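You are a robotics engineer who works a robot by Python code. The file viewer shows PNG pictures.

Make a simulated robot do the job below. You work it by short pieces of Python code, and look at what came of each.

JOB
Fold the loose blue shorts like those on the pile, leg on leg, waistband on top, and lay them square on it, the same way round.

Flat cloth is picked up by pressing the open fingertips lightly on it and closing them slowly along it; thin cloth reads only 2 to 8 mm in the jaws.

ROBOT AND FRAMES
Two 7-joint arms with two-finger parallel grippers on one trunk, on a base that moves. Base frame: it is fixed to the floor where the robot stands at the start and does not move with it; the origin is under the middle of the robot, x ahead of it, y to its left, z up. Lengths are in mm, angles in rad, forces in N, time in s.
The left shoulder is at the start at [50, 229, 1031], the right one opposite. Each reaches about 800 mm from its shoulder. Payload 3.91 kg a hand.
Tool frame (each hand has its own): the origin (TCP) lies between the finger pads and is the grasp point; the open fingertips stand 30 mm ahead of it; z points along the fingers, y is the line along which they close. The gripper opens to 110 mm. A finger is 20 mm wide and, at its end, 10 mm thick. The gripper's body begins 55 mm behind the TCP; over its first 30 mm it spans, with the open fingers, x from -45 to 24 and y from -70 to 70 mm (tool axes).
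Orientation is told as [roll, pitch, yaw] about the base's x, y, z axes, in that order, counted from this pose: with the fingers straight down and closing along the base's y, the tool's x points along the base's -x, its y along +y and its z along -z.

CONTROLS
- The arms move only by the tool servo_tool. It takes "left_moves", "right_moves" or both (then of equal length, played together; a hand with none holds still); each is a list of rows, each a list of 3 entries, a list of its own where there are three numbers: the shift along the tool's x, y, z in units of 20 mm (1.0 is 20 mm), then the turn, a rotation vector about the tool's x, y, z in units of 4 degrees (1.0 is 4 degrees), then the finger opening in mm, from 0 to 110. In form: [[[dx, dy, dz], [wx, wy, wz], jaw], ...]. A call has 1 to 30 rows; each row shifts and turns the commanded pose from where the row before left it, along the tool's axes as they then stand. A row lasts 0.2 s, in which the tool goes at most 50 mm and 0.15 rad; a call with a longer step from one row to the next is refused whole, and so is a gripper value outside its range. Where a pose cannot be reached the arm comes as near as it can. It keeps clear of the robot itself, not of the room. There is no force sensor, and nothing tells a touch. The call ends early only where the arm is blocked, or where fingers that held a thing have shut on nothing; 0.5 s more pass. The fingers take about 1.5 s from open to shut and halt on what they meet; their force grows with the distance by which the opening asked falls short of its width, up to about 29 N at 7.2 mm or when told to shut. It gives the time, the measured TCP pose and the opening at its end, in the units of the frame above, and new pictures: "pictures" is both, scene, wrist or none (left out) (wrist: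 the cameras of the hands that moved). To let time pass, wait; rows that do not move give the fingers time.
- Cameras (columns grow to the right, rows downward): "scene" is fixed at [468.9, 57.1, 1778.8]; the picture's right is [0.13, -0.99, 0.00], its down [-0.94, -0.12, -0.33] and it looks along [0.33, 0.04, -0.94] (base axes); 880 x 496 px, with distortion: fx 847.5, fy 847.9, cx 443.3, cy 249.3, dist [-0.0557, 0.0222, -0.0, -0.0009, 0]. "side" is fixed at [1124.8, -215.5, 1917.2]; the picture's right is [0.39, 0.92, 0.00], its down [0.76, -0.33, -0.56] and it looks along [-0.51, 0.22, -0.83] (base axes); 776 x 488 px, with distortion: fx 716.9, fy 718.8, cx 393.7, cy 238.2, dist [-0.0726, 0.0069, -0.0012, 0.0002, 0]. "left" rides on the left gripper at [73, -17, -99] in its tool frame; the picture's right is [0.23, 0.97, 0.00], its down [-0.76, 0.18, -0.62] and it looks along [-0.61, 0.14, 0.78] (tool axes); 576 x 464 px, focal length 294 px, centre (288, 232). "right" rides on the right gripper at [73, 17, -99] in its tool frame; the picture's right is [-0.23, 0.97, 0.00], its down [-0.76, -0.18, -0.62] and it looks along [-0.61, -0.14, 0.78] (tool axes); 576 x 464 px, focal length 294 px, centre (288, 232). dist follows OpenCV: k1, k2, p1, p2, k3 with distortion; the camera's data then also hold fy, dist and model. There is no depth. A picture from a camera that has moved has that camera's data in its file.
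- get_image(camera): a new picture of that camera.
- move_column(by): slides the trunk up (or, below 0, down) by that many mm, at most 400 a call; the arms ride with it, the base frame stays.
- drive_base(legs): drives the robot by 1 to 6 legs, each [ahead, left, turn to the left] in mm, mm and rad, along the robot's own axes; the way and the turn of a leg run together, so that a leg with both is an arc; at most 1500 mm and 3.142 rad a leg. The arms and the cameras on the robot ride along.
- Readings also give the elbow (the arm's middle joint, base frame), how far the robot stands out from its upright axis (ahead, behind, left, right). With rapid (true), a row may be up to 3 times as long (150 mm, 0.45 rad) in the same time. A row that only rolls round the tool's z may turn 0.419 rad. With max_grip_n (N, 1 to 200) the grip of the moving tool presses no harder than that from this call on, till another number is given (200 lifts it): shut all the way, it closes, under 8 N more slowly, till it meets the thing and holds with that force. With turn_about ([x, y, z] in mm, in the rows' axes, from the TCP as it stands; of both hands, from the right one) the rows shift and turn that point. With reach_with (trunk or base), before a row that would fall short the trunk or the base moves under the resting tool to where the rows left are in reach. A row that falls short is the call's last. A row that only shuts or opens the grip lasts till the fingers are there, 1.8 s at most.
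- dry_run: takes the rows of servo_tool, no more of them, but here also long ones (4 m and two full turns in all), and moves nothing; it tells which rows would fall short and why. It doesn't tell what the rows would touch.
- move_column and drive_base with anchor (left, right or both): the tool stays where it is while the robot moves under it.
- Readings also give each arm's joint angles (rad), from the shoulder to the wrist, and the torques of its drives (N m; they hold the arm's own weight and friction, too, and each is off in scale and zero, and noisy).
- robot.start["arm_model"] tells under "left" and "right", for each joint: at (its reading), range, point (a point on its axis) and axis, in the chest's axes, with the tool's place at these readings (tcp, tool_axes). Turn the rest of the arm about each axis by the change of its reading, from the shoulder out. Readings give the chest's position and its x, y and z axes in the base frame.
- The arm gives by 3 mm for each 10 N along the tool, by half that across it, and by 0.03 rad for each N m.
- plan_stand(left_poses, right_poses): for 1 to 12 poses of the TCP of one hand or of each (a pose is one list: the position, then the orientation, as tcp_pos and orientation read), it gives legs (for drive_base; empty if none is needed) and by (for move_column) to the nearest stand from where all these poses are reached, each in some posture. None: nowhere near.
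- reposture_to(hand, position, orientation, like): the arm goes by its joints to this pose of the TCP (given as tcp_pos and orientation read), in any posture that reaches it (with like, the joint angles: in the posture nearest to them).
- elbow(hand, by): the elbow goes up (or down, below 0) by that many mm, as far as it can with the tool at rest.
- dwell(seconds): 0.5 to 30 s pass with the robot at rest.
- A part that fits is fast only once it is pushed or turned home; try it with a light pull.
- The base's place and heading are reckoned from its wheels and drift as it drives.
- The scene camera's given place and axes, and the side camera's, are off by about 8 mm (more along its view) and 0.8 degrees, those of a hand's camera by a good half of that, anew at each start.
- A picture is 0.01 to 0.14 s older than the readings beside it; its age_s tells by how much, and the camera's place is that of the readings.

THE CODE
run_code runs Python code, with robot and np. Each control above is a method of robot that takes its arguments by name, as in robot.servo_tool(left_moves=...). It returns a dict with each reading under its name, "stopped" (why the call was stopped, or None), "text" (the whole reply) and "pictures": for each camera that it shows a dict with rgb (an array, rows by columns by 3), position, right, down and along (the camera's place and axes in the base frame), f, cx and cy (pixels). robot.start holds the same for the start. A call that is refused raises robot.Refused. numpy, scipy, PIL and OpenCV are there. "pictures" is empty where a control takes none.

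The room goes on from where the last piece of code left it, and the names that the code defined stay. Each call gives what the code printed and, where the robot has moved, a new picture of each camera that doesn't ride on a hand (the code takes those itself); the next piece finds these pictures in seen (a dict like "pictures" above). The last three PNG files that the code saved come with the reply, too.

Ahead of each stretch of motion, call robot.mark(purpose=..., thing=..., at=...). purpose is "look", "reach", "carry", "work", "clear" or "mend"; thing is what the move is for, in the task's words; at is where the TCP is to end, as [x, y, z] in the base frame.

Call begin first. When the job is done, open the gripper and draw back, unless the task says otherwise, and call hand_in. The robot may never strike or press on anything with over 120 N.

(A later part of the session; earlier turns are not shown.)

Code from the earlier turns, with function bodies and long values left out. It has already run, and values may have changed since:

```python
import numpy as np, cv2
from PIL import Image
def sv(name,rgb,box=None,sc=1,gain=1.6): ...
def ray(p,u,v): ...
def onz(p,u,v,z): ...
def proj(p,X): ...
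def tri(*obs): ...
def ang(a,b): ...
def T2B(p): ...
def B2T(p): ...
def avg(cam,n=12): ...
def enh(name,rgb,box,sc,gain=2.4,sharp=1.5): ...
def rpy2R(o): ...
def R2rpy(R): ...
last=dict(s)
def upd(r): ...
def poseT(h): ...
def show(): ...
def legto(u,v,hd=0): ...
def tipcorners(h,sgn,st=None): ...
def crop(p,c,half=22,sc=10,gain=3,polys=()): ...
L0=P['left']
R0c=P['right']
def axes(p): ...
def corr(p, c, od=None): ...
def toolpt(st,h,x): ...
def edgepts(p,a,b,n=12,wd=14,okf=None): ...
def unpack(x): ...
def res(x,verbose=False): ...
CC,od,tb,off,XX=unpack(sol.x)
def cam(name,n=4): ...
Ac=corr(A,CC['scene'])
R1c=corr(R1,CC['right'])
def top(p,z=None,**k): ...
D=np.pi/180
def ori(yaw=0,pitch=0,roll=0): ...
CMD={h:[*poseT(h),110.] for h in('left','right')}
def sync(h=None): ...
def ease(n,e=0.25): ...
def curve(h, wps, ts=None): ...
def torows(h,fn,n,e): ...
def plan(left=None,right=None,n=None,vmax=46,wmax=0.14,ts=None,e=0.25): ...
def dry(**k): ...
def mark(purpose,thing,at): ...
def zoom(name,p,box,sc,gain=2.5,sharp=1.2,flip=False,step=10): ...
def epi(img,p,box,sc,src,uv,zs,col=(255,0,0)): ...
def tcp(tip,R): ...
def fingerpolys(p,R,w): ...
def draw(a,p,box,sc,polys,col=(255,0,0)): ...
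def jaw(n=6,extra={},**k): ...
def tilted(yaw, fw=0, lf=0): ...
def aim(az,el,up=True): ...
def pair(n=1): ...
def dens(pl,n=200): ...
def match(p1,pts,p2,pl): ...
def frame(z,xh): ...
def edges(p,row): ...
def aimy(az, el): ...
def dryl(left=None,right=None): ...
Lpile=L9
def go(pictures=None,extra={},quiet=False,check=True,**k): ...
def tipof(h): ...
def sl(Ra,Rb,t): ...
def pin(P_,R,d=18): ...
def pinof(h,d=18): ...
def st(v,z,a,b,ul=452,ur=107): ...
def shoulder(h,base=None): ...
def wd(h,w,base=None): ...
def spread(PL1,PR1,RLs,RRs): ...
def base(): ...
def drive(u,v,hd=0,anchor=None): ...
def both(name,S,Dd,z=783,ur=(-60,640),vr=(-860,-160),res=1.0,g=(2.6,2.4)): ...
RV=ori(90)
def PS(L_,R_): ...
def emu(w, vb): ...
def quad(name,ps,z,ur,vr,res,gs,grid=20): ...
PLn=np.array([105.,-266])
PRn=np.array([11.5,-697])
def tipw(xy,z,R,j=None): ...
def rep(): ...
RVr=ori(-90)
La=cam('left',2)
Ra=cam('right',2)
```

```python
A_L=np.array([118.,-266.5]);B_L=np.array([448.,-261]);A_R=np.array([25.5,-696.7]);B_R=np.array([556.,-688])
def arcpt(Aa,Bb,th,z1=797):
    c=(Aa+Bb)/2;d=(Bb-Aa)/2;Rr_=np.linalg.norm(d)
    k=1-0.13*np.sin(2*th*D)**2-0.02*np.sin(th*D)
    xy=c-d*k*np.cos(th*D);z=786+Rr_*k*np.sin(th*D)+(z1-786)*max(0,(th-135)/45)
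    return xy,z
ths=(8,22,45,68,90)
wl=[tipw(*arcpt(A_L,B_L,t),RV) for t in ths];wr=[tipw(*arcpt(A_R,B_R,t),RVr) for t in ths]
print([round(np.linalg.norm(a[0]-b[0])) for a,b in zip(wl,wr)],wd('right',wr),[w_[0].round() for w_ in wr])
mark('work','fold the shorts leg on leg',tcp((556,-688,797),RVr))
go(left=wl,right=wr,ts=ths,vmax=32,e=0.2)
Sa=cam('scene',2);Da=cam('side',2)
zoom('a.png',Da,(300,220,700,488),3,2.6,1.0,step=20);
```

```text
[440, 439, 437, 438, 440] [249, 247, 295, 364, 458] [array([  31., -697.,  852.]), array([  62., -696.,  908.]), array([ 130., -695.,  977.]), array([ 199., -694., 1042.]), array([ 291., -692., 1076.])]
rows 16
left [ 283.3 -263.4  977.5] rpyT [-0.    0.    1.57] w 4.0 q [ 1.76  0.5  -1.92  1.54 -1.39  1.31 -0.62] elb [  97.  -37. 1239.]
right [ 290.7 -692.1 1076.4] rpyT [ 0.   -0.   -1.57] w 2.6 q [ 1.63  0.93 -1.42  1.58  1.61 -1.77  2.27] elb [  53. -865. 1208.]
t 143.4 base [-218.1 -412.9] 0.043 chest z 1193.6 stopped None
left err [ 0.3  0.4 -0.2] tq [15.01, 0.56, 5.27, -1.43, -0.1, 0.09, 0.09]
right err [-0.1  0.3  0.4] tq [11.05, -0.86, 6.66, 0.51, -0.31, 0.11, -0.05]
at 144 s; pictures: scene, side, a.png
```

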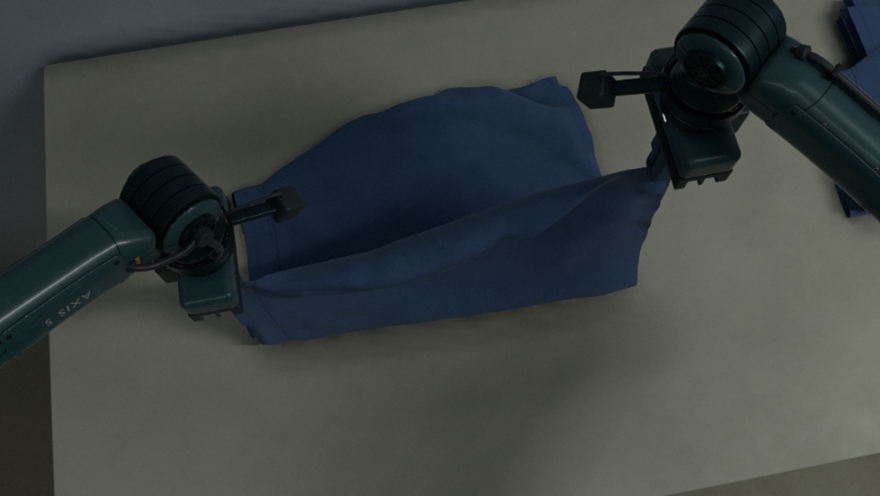

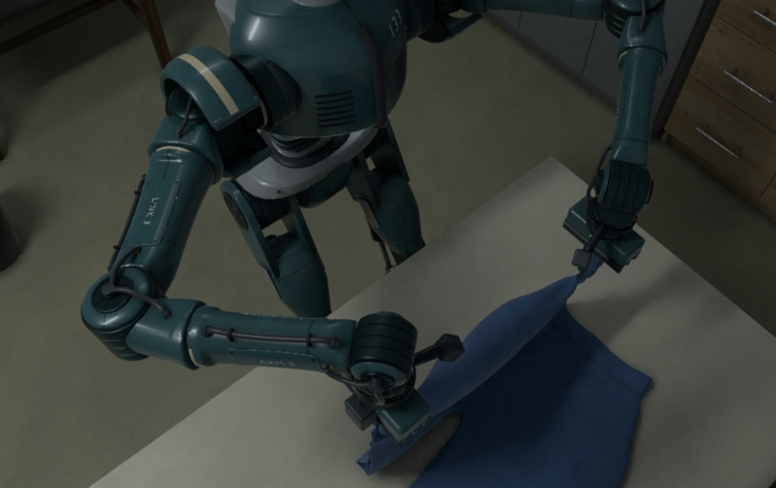

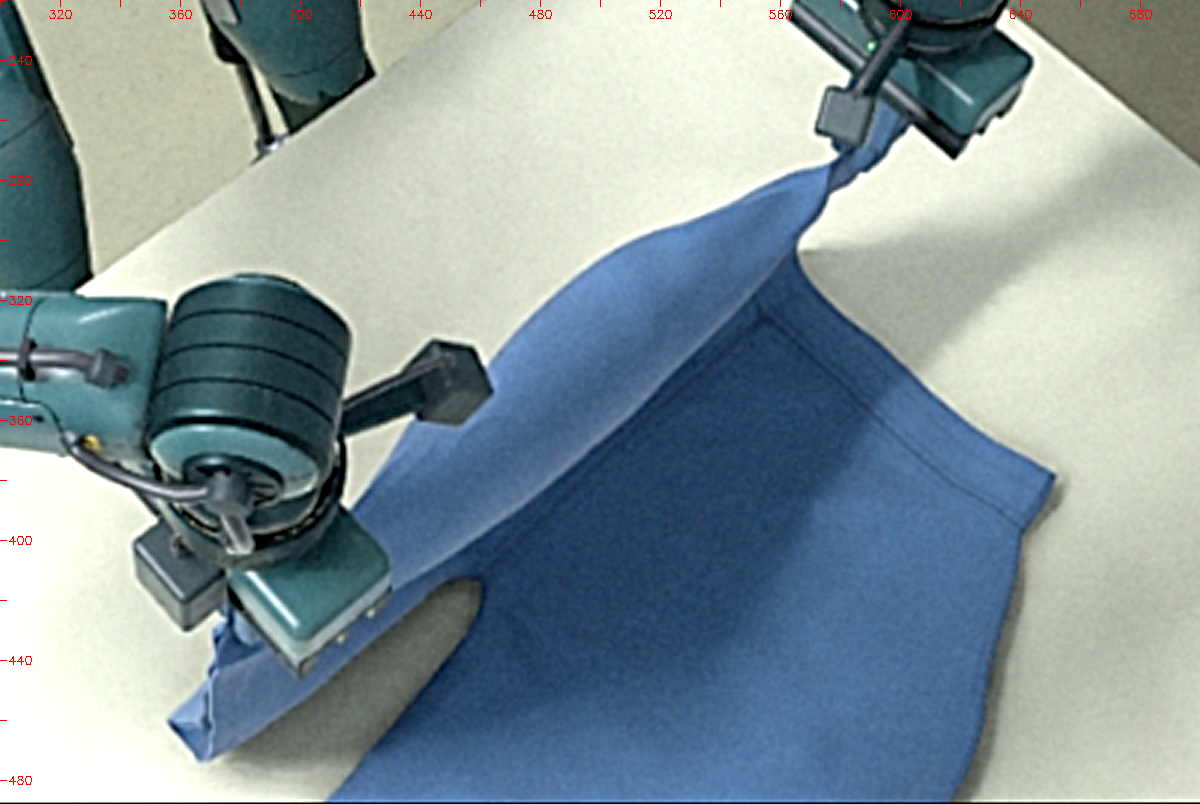

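```python
vb=(-162,-418,13,1035)
RLf=tilted(90,13);RRf=tilted(-90,9)
def second(BL,BR,ths=(112,135,158,172,180),z1=797):
    wl=[tipw(*arcpt(A_L,BL,t,z1),sl(RV,RLf,min(1,(t-90)/70))) for t in ths];wr=[tipw(*arcpt(A_R,BR,t,z1),sl(RVr,RRf,min(1,(t-90)/70))) for t in ths];return wl,wr
wl,wr=second(B_L,B_R)
print(wd('left',wl,vb),wd('right',wr,vb))
r=upd(robot.move_column(by=-158,anchor='both'));show();sync()
drive(*vb[:3],'both');rep()
print(wd('left',wl),wd('right',wr))
dry(left=wl,right=wr,ts=[22,45,68,82,90],vmax=32,e=0.2)
```

```text
[508, 526, 548, 565, 569] [479, 511, 555, 581, 587]
left [ 283.  -263.7  978.1] rpyT [-0.    0.    1.57] w 4.0 q [ 2.01  0.48 -1.8   1.45 -1.18  1.6  -0.68] elb [  79.  -43. 1152.]
right [ 291.5 -692.  1076.5] rpyT [-0.   -0.   -1.57] w 2.6 q [ 2.    0.78 -1.49  1.31  1.78 -2.01  2.19] elb [  62. -834. 1135.]
t 147.6 base [-218.1 -412.9] 0.043 chest z 1036.5 stopped None
left [ 284.9 -264.5  977.4] rpyT [-0.    0.    1.57] w 4.0 q [ 2.01  0.34 -1.75  1.51 -1.16  1.57 -0.66] elb [  87.  -38. 1159.]
right [ 291.1 -692.8 1076.1] rpyT [-0.    0.   -1.58] w 2.6 q [ 2.38  1.17 -1.82  1.73  1.97 -2.01  2.4 ] elb [  96. -878. 1132.]
t 150.1 base [-159.7 -414.7] 0.224 chest z 1035.5 stopped None
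left tip [ 285.  -264.6  947.4] err [0. 0. 0.] w 4.0 tq [14.42, 1.18, 5.13, -2.64, -0.04, 0.17, -0.01]
right tip [ 291.1 -692.8 1046.1] err [0. 0. 0.] w 2.6 tq [6.69, -6.7, 5.76, -0.59, -0.17, 0.05, -0.03]
[505, 524, 546, 562, 567] [478, 510, 553, 579, 585]
rows 16
every row is in reach
at 150 s; pictures: scene, side
```

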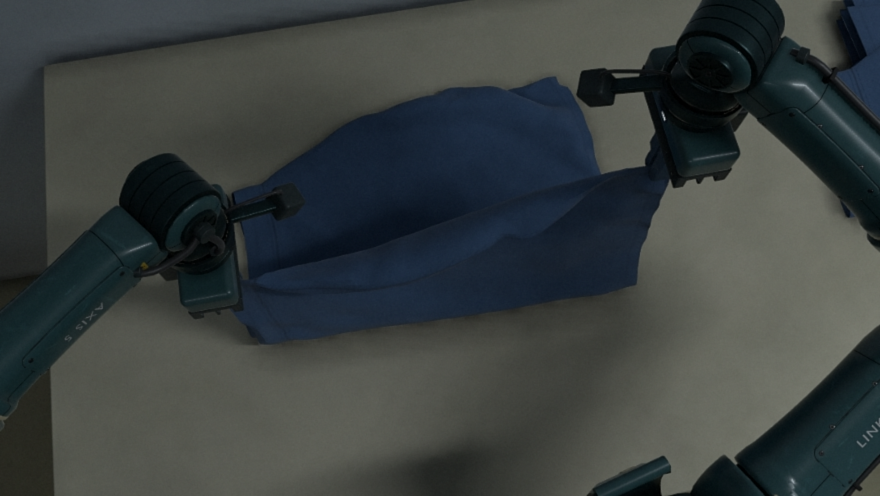

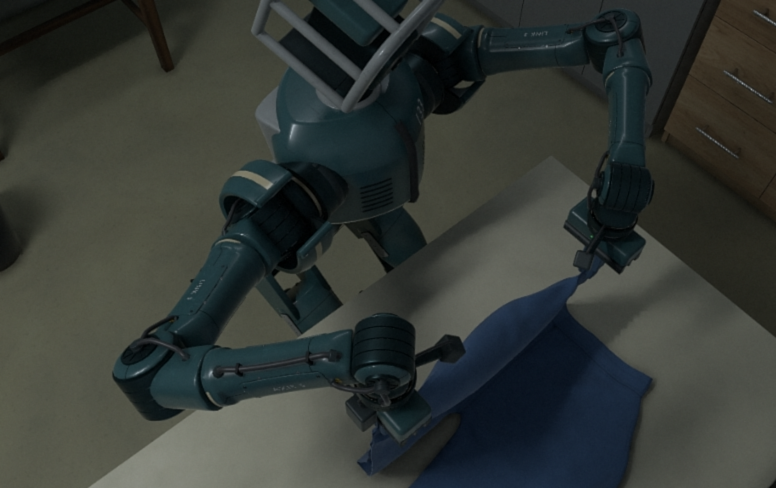

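```python
RLf=tilted(90,8);RRf=tilted(-90,7.5)
wl,wr=second(B_L,B_R,ths=(112,135,156,172))
go(left=wl,right=wr,ts=[22,45,66,82],vmax=32,e=0.2)
Sa=cam('scene',3);Da=cam('side',3);La=cam('left',3);Ra=cam('right',3)
both('a.png',Sa,Da,790,ur=(200,640),vr=(-800,-180),res=0.9)
Image.fromarray(np.vstack([zoom(None,q,(0,0,576,300),1.8,1.8,0.5,step=20) for q in(La,Ra)])).save('b.png');rep()
```

```text
rows 13
left [ 439.7 -261.2  847.5] rpyT [-0.14 -0.    1.57] w 4.0 q [ 1.68  0.01 -1.84  0.78 -1.37  1.34 -1.03] elb [ 145. -130. 1064.]
right [ 545.9 -688.4  861. ] rpyT [ 0.13  0.   -1.57] w 2.6 q [ 1.72  0.66 -1.91  0.72  1.81 -1.37  1.82] elb [ 226. -744. 1067.]
t 153.8 base [-159.7 -414.7] 0.224 chest z 1035.8 stopped None
left err [-0.4 -0.2  0.1] tq [17.63, 1.04, 3.58, -1.69, -0.17, -0.21, 0.05]
right err [-0.3 -0.3 -0.2] tq [13.73, -1.45, 4.11, -0.72, -0.28, 0.3, -0.04]
left tip [ 443.8 -261.2  817.8] err [-0.4 -0.2  0.1] w 4.0 tq [17.63, 1.04, 3.58, -1.69, -0.17, -0.21, 0.05]
right tip [ 549.8 -688.3  831.2] err [-0.3 -0.3 -0.2] w 2.6 tq [13.73, -1.45, 4.11, -0.72, -0.28, 0.3, -0.04]
at 154 s; pictures: scene, side, a.png, b.png
```

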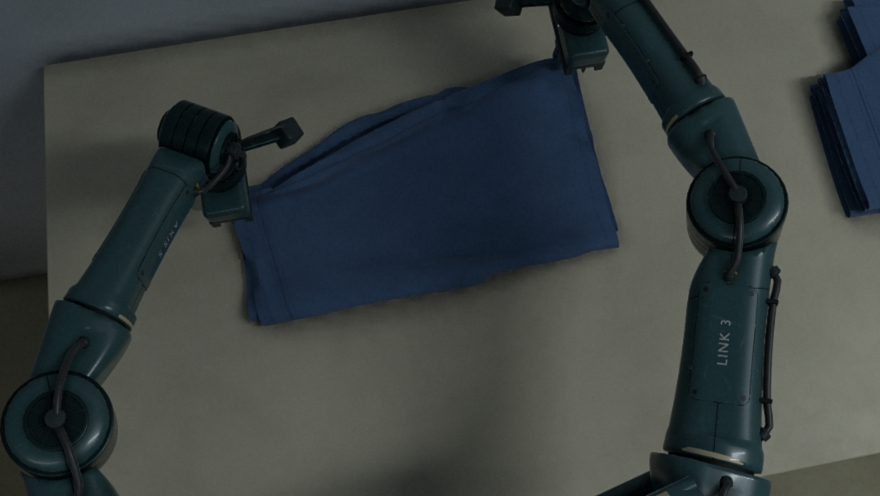

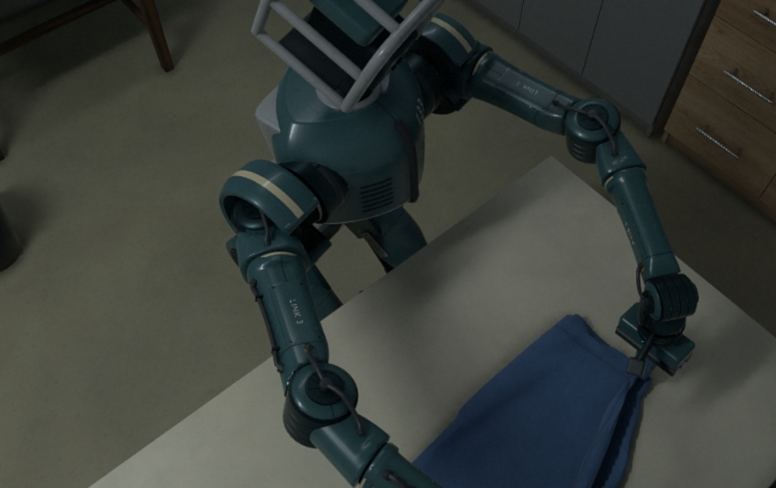

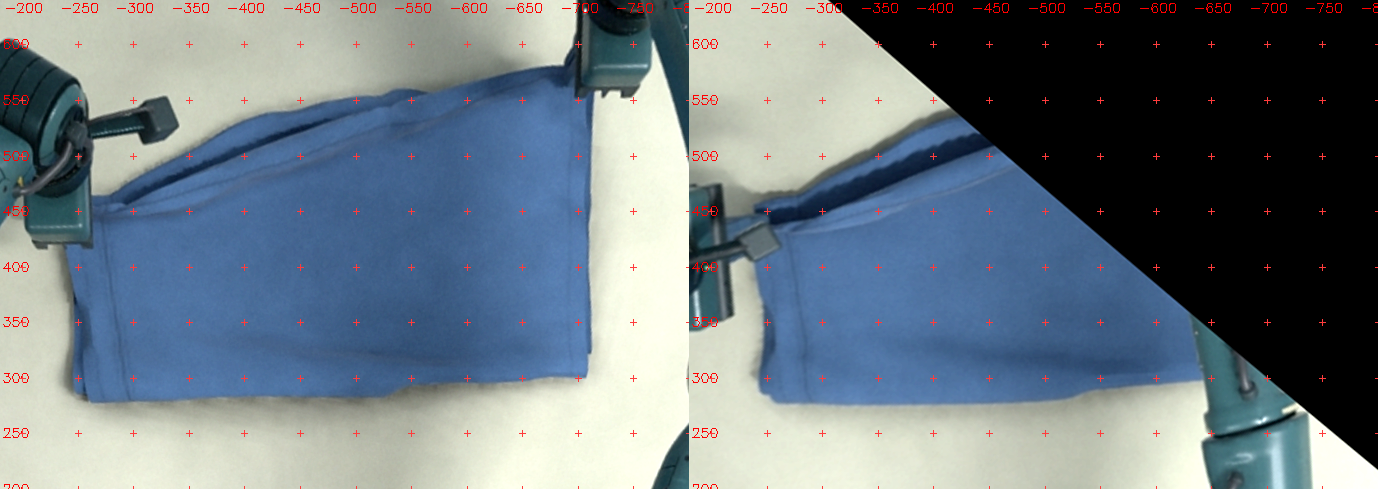

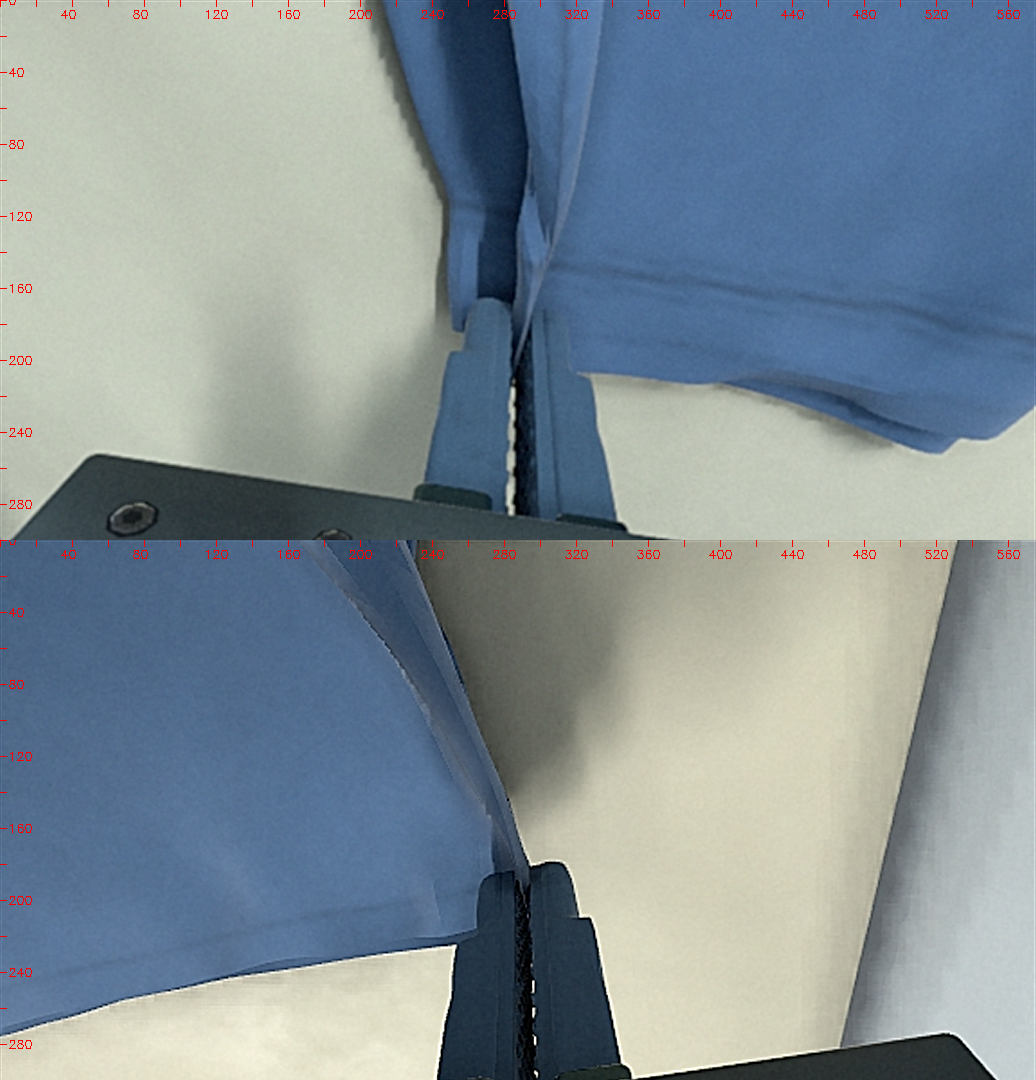

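```python
for uv in((247,120),(247,150),(252,183)): print('bottom waist',B2T(onz(La,*uv,792)).round(1))
for uv in((320,207),(310,148)): print('top band',B2T(onz(La,*uv,818)).round(1))
print('R hem',B2T(onz(Ra,250,224,828)).round(1),B2T(onz(Ra,130,243,800)).round(1),B2T(onz(Ra,10,273,795)).round(1))
BL=np.array([449.,-260]);BR=np.array([563.,-690])
RRf=tilted(-90,9)
wl=[tipw(BL,799,RLf)];wr=[tipw(BR+[0,0],812,RRf),tipw(BR,799,RRf)]
print(wd('left',wl),wd('right',wr))
go(left=[tipw(BL-[1,0],807,RLf)]+wl,right=wr,n=5,ts=[0.6,1],quiet=True);rep()
Sa=cam('scene',3);Da=cam('side',3)
both('a.png',Sa,Da,790,ur=(200,640),vr=(-800,-180),res=0.9)
```

```text
bottom waist [ 473.9 -279.5  792. ]
bottom waist [ 471.3 -263.2  792. ]
bottom waist [ 465.2 -243.5  792. ]
top band [ 424.9 -255.8  818. ]
top band [ 438.6 -284.3  818. ]
R hem [ 522.4 -697.8  828. ] [ 439.7 -705.8  800. ] [ 352.2 -706.4  795. ]
[586] [592, 592]
left tip [ 449.1 -260.3  799.4] err [ 0.1 -0.3  0.4] w 4.0 tq [17.09, 0.52, 3.02, -2.15, -0.07, 0.03, -0.01]
right tip [ 562.4 -690.3  799.8] err [-0.6 -0.4  0.8] w 2.6 tq [13.87, -0.07, 3.56, -1.02, -0.31, 0.35, -0.09]
at 156 s; pictures: scene, side, a.png
```

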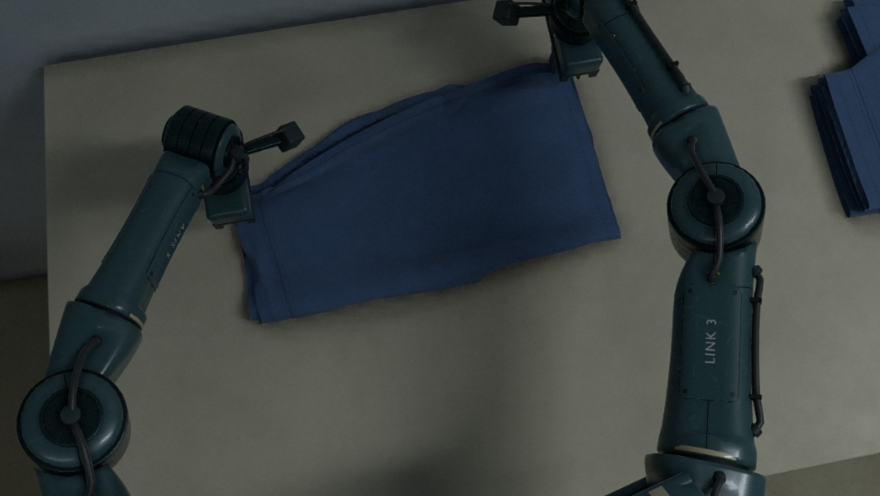

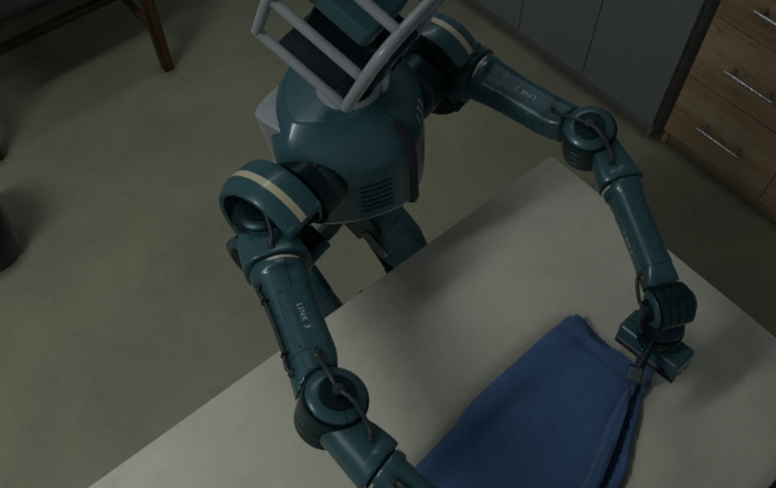

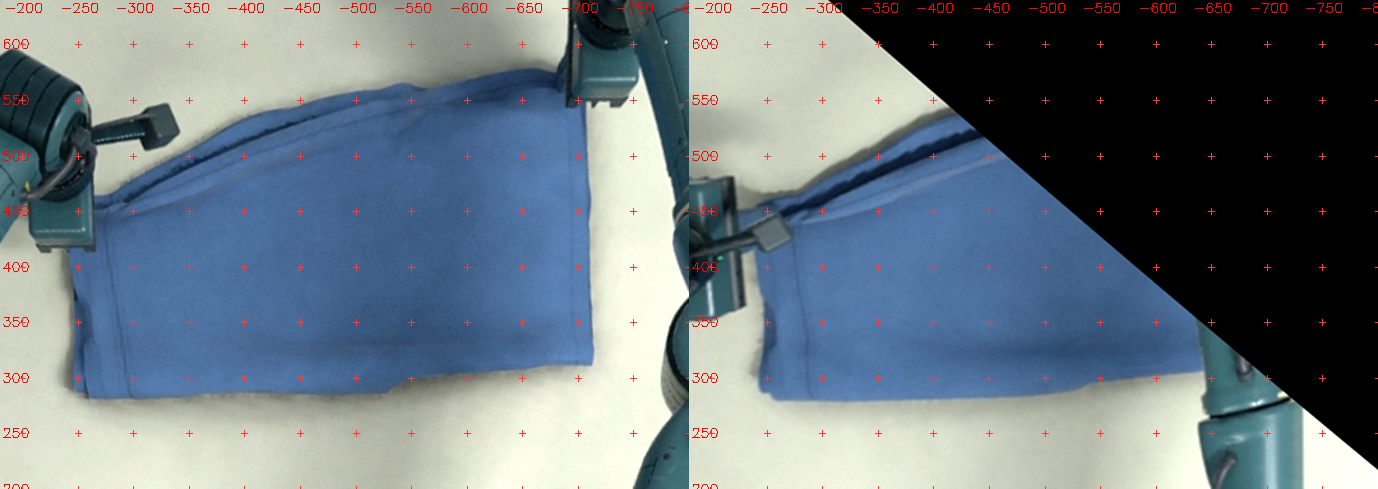

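```python
RLo=tilted(90,11);RRo=tilted(-90,14)
mark('clear','shorts folded leg on leg',tcp((580,-690,830),RRo))
go(left=[tipw(BL+[14,0],804,RLo,44)],right=[tipw(BR+[15,0],805,RRo,44)],n=4,e=0.01,quiet=True);rep()
Sa=cam('scene',3);Da=cam('side',3);La=cam('left',3);Ra=cam('right',3)
both('a.png',Sa,Da,790,ur=(200,640),vr=(-800,-180),res=0.9)
Image.fromarray(np.vstack([zoom(None,q,(0,0,576,300),1.8,1.8,0.5,step=20) for q in(La,Ra)])).save('b.png')
```

```text
left tip [ 463.  -260.3  803.7] err [ 0.1 -0.3 -0.2] w 43.9 tq [17.95, 0.32, 3.62, -2.5, -0.01, -0.08, -0.05]
right tip [ 577.9 -690.6  805.2] err [-0.2 -0.4  0.2] w 43.9 tq [14.47, -0.33, 3.94, -0.27, -0.13, 0.3, -0.03]
at 157 s; pictures: scene, side, a.png, b.png
```

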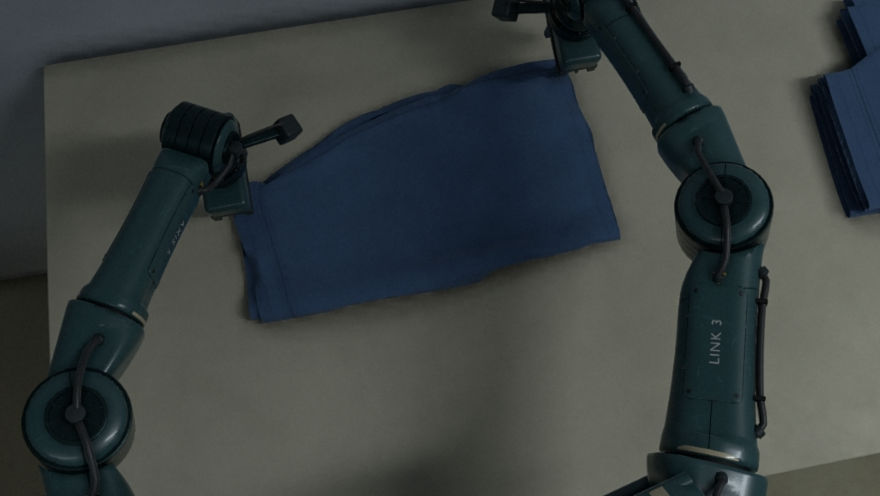

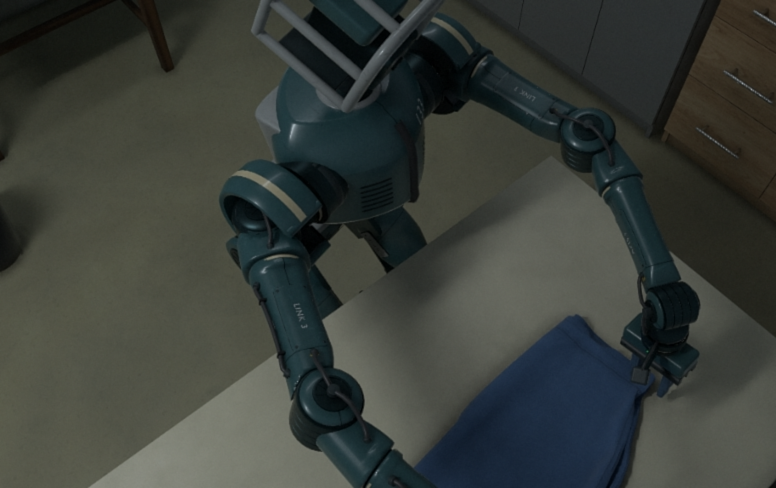

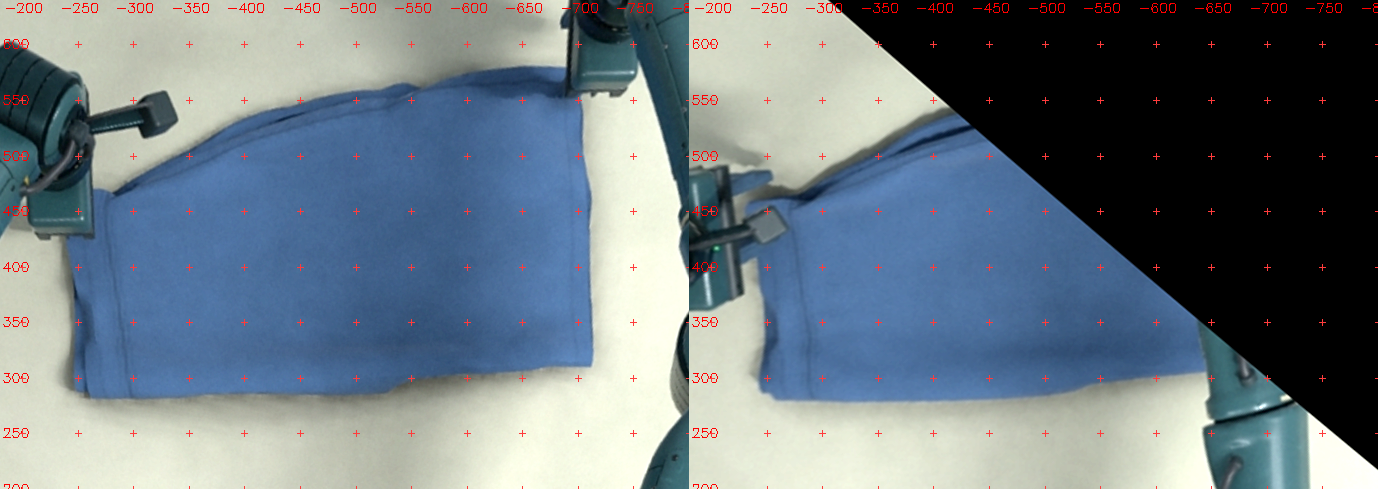

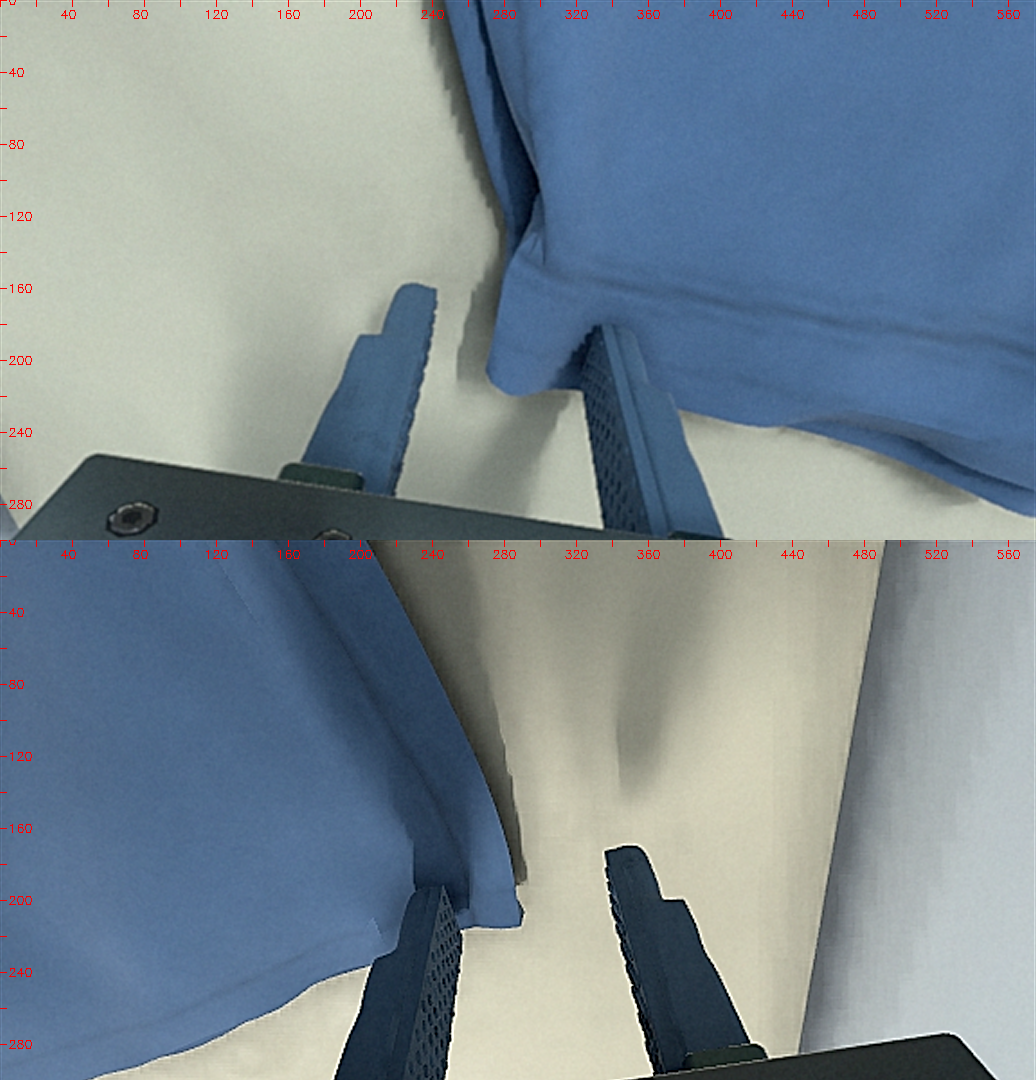

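```python
for nm,ob in dict(near=((Ac,868.8,208.8),(Lpile,548,237),(R1c,96.5,204)),nearSL=((Ac,868.8,208.8),(Lpile,548,237)),far=((Ac,824,75),(Lpile,510.5,157.5)),seamfar=((Ac,851,68.5),(Lpile,522,154)),hem=((Ac,847.5,7),(Lpile,513,121)),
  botnear=((Ac,848.5,217),(Lpile,527,241),(R1c,112.5,195.5)),seamnear=((Lpile,564,233),(R1c,77,209.5))).items():
    X,e=tri(*ob);print(nm,B2T(X).round(1),e)
a=top(Lpile,815,ur=(250,620),vr=(-1350,-960),res=0.8,gain=1.6,grid=50)
b=top(R1c,815,ur=(250,620),vr=(-1350,-960),res=0.8,gain=1.5,grid=50)
c=top(Ac,815,ur=(250,620),vr=(-1350,-960),res=0.8,gain=2.2,grid=50)
Image.fromarray(np.hstack([a,b,c])).save('a.png')
```

```text
near [  289.3 -1022.9   820.5] [5.4, 12.0, 6.7]
nearSL [  290.7 -1020.5   826.5] [8.6, 8.6]
far [  477.3 -1020.2   837.1] [8.1, 8.1]
seamfar [  483.  -1061.    834.9] [9.1, 9.1]
hem [  573.8 -1088.4   836.3] [8.2, 8.2]
botnear [  295.1 -1014.6   784.2] [5.8, 11.2, 5.9]
seamnear [  292.7 -1063.5   824.8] [10.3, 10.3]
at 157 s; pictures: a.png
```

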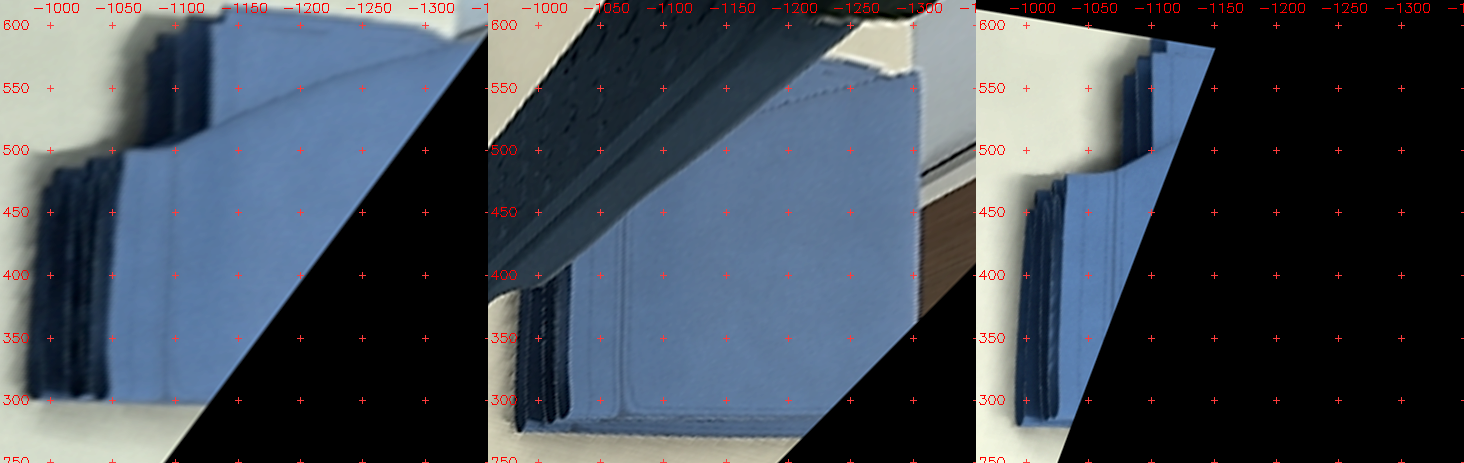

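```python
RLc=tilted(0,3);RRc=tilted(0,5)
CL=np.array([326.,-514]);CR=np.array([527.,-514])
wl=[tipw(BL+[14,0],835,RLo,48),tipw((385,-380),885,tilted(45,6),56),tipw(CL,845,RLc,62)]
wr=[tipw(BR+[15,0],838,RRo,48),tipw((550,-610),880,tilted(-45,10),56),tipw(CR,845,RRc,62)]
print(wd('left',wl),wd('right',wr))
dryl(left=wl+[tipw(CL,788,RLc),tipw(CL,950,tilted(0,10)),tipw(CL,1060,tilted(0,15))],right=wr+[tipw(CR,788,RRc),tipw(CR,950,tilted(0,15)),tipw(CR,1060,tilted(0,25))])
mark('reach','cross-fold line of the shorts',tipw(CR,790,RRc)[0])
go(left=wl,right=wr,ts=[0.13,0.57,1],e=0.15)
Sa=cam('scene',4);Da=cam('side',4);La=cam('left',4);Ra=cam('right',4)
both('a.png',Sa,Da,790,ur=(200,640),vr=(-800,-180),res=0.9)
Image.fromarray(np.vstack([zoom(None,q,(0,0,576,300),1.8,1.8,0.5,step=20) for q in(La,Ra)])).save('b.png')
quad('c.png',(La,Ra),792,(240,640),(-720,-320),0.6,(1.8,1.8),grid=20)
```

```text
[588, 565, 582] [588, 575, 580]
left hand would fall short: row 3, 4, 5, 6 (row 3: joint 2 at its end (1 is at the shoulder); short by 14.0 mm and 0.07 rad; the last pose is in reach with the trunk moved by 100.0 mm; with reach_with the robot looks for a place from which the rows are in reach)
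Traceback (most recent call last):
  File "code73", line 9, in <module>
    go(left=wl,right=wr,ts=[0.13,0.57,1],e=0.15)
    ~~^^^^^^^^^^^^^^^^^^^^^^^^^^^^^^^^^^^^^^^^^^
  File "code45", line 7, in go
    t=robot.dry_run(**kw)['text'];assert t.startswith('every row is in reach'),t
                                         ~~~~~~~~~~~~^^^^^^^^^^^^^^^^^^^^^^^^^
AssertionError: left hand would fall short: row 15, 16 (row 15: joint 2 at its end (1 is at the shoulder); short by 5.0 mm and 0.017 rad; no clear posture reaches the last pose from here; it does with the base 100.0 mm ahead and 0.0 to the left; it does with the tool turned by [-0.244, -0.07, -0.017] rad about the base axes; with reach_with the robot looks for a place from which the rows are in reach)
at 157 s; pictures: scene, side
```

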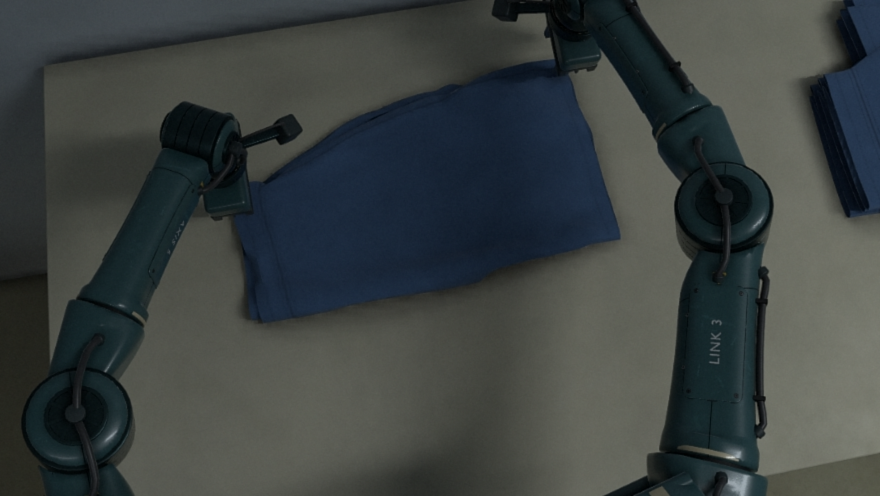

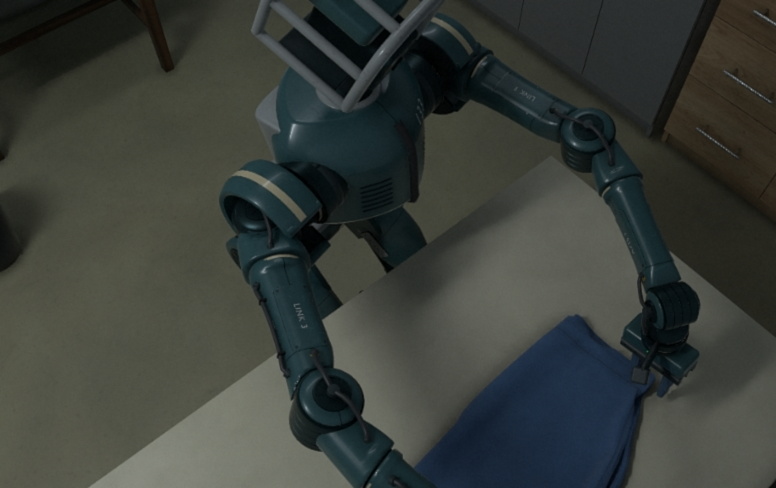

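```python
b=base();RLc=tilted(0,2,-2);RRc=tilted(0,7)
for dz in(80,110):
    vb=(b[0],b[1],b[2],last['chest position'][2]+dz)
    wl=[(CMD['left'][0]+[0,0,dz],RLo),tipw((385,-380),895,tilted(45,6),56),tipw(CL,845,RLc,62),tipw(CL,786,RLc),tipw(CL+[0,10],950,tilted(0,10,-10)),tipw(CL+[0,20],1080,tilted(0,15,-15))]
    wr=[(CMD['right'][0]+[0,0,dz],RRo),tipw((550,-610),890,tilted(-45,10),56),tipw(CR,845,RRc,62),tipw(CR,786,RRc),tipw(CR+[0,10],950,tilted(0,15)),tipw(CR+[0,20],1080,tilted(0,25))]
    print(wd('left',wl,vb),wd('right',wr,vb));dryl(left=emu(wl,vb),right=emu(wr,vb))
# table leg
R0cc=corr(R0c,CC['right']);
print('leg foot',B2T(onz(R0cc,173,178,0)).round(),'left leg foot',B2T(onz(corr(L0,CC['left']),345,46,0)).round())
```

```text
[588, 560, 582, 591, 535, 530] [588, 572, 574, 582, 546, 537]
left hand would fall short: row 3, 4 (row 3: joint 2 at its end (1 is at the shoulder); short by 8.0 mm and 0.035 rad; another posture of the arm reaches the last pose; with reach_with the robot looks for a place from which the rows are in reach)
[588, 561, 586, 597, 533, 521] [588, 573, 577, 589, 544, 529]
left hand would fall short: row 3, 4 (row 3: joint 2 at its end (1 is at the shoulder); short by 12.0 mm and 0.052 rad; another posture of the arm reaches the last pose; with reach_with the robot looks for a place from which the rows are in reach)
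leg foot [   47. -1307.     0.] left leg foot [ 40. -17.   0.]
at 157 s; pictures: scene, side
```

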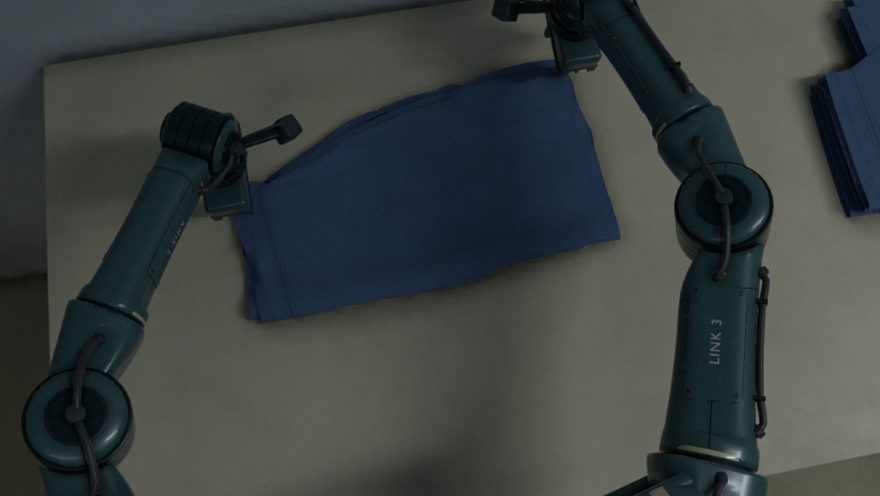

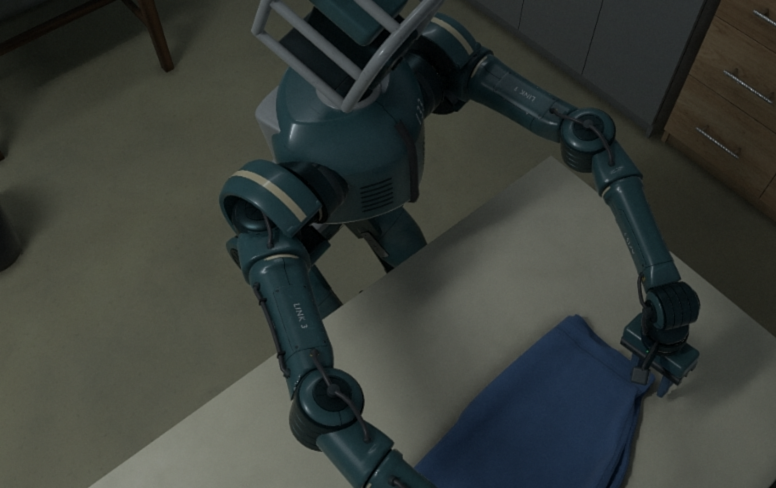

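```python
def test(wl,wr,vb,lead=True):
    l0=[tipw((385,-380),895,tilted(45,6))];r0=[tipw((550,-610),890,tilted(-45,10))]
    print(vb,wd('left',wl,vb),wd('right',wr,vb));dryl(left=l0+emu(wl,vb),right=r0+emu(wr,vb))
for vb,fr_ in(((-160,-470,12,1115),8),((-160,-480,10,1115),11)):
    RRc=tilted(0,fr_);RLc=tilted(0,3)
    test([tipw(CL,845,RLc),tipw(CL,786,RLc),tipw(CL,950,tilted(0,10,-5)),tipw(CL,1090,tilted(0,15,-10))],[tipw(CR,845,RRc),tipw(CR,786,RRc),tipw(CR,950,tilted(0,15)),tipw(CR,1090,tilted(0,25))],vb)
for vb in((-160,-1130,3,1115),(-160,-1150,6,1115)):
    test([tipw((326,-1100),1000,tilted(0,15,-5)),tipw((326,-1257),850,tilted(0,10,-12)),tipw((326,-1285),855,tilted(0,10,-18))],[tipw((527,-1100),1000,tilted(0,28,10)),tipw((527,-1257),850,tilted(0,16)),tipw((527,-1285),855,tilted(0,16))],vb)
```

```text
(-160, -470, 12, 1115) [551, 560, 519, 524] [587, 595, 562, 554]
every row is in reach
(-160, -480, 10, 1115) [539, 548, 507, 513] [588, 596, 573, 565]
every row is in reach
(-160, -1130, 3, 1115) [442, 519, 522] [572, 576, 571]
every row is in reach
(-160, -1150, 6, 1115) [446, 518, 521] [568, 567, 562]
every row is in reach
at 157 s; pictures: scene, side
```

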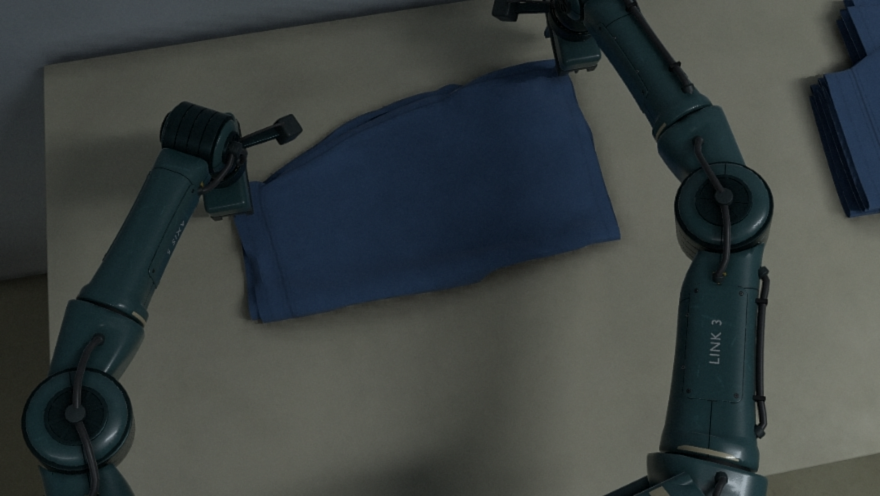

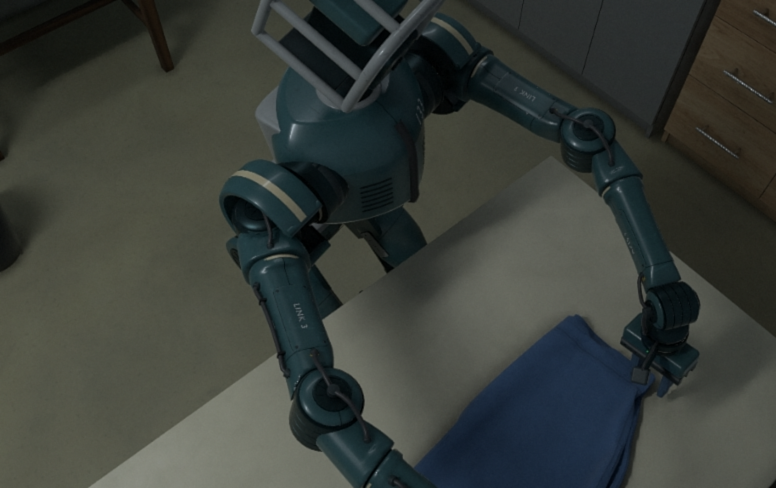

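```python
mark('reach','cross-fold line of the shorts',tipw(CR,790,RRc)[0])
r=upd(robot.move_column(by=80));sync()
drive(-159,-470,12.5)
Sa=cam('scene',6);Da=cam('side',6);Sfold=Sa
both('a.png',Sa,Da,790,ur=(200,640),vr=(-800,-180),res=0.9)
Ra=cam('right',3);La=cam('left',3)
Image.fromarray(np.vstack([zoom(None,q,(0,0,576,300),1.8,1.8,0.5,step=20) for q in(La,Ra)])).save('b.png')
```

```text
left [ 458.3 -320.6  913.8] rpyT [-0.19  0.    1.57] w 43.9 q [ 1.65 -0.03 -1.86  0.7  -1.39  1.28 -1.07] elb [ 149. -199. 1133.]
right [ 568.7 -751.6  914.2] rpyT [ 0.24 -0.   -1.58] w 43.9 q [ 1.66  0.64 -1.92  0.68  1.78 -1.21  1.82] elb [ 228. -797. 1131.]
t 159.7 base [-157.4 -468.4] 0.216 chest z 1115.1 stopped None
at 160 s; pictures: scene, side, a.png, b.png
```

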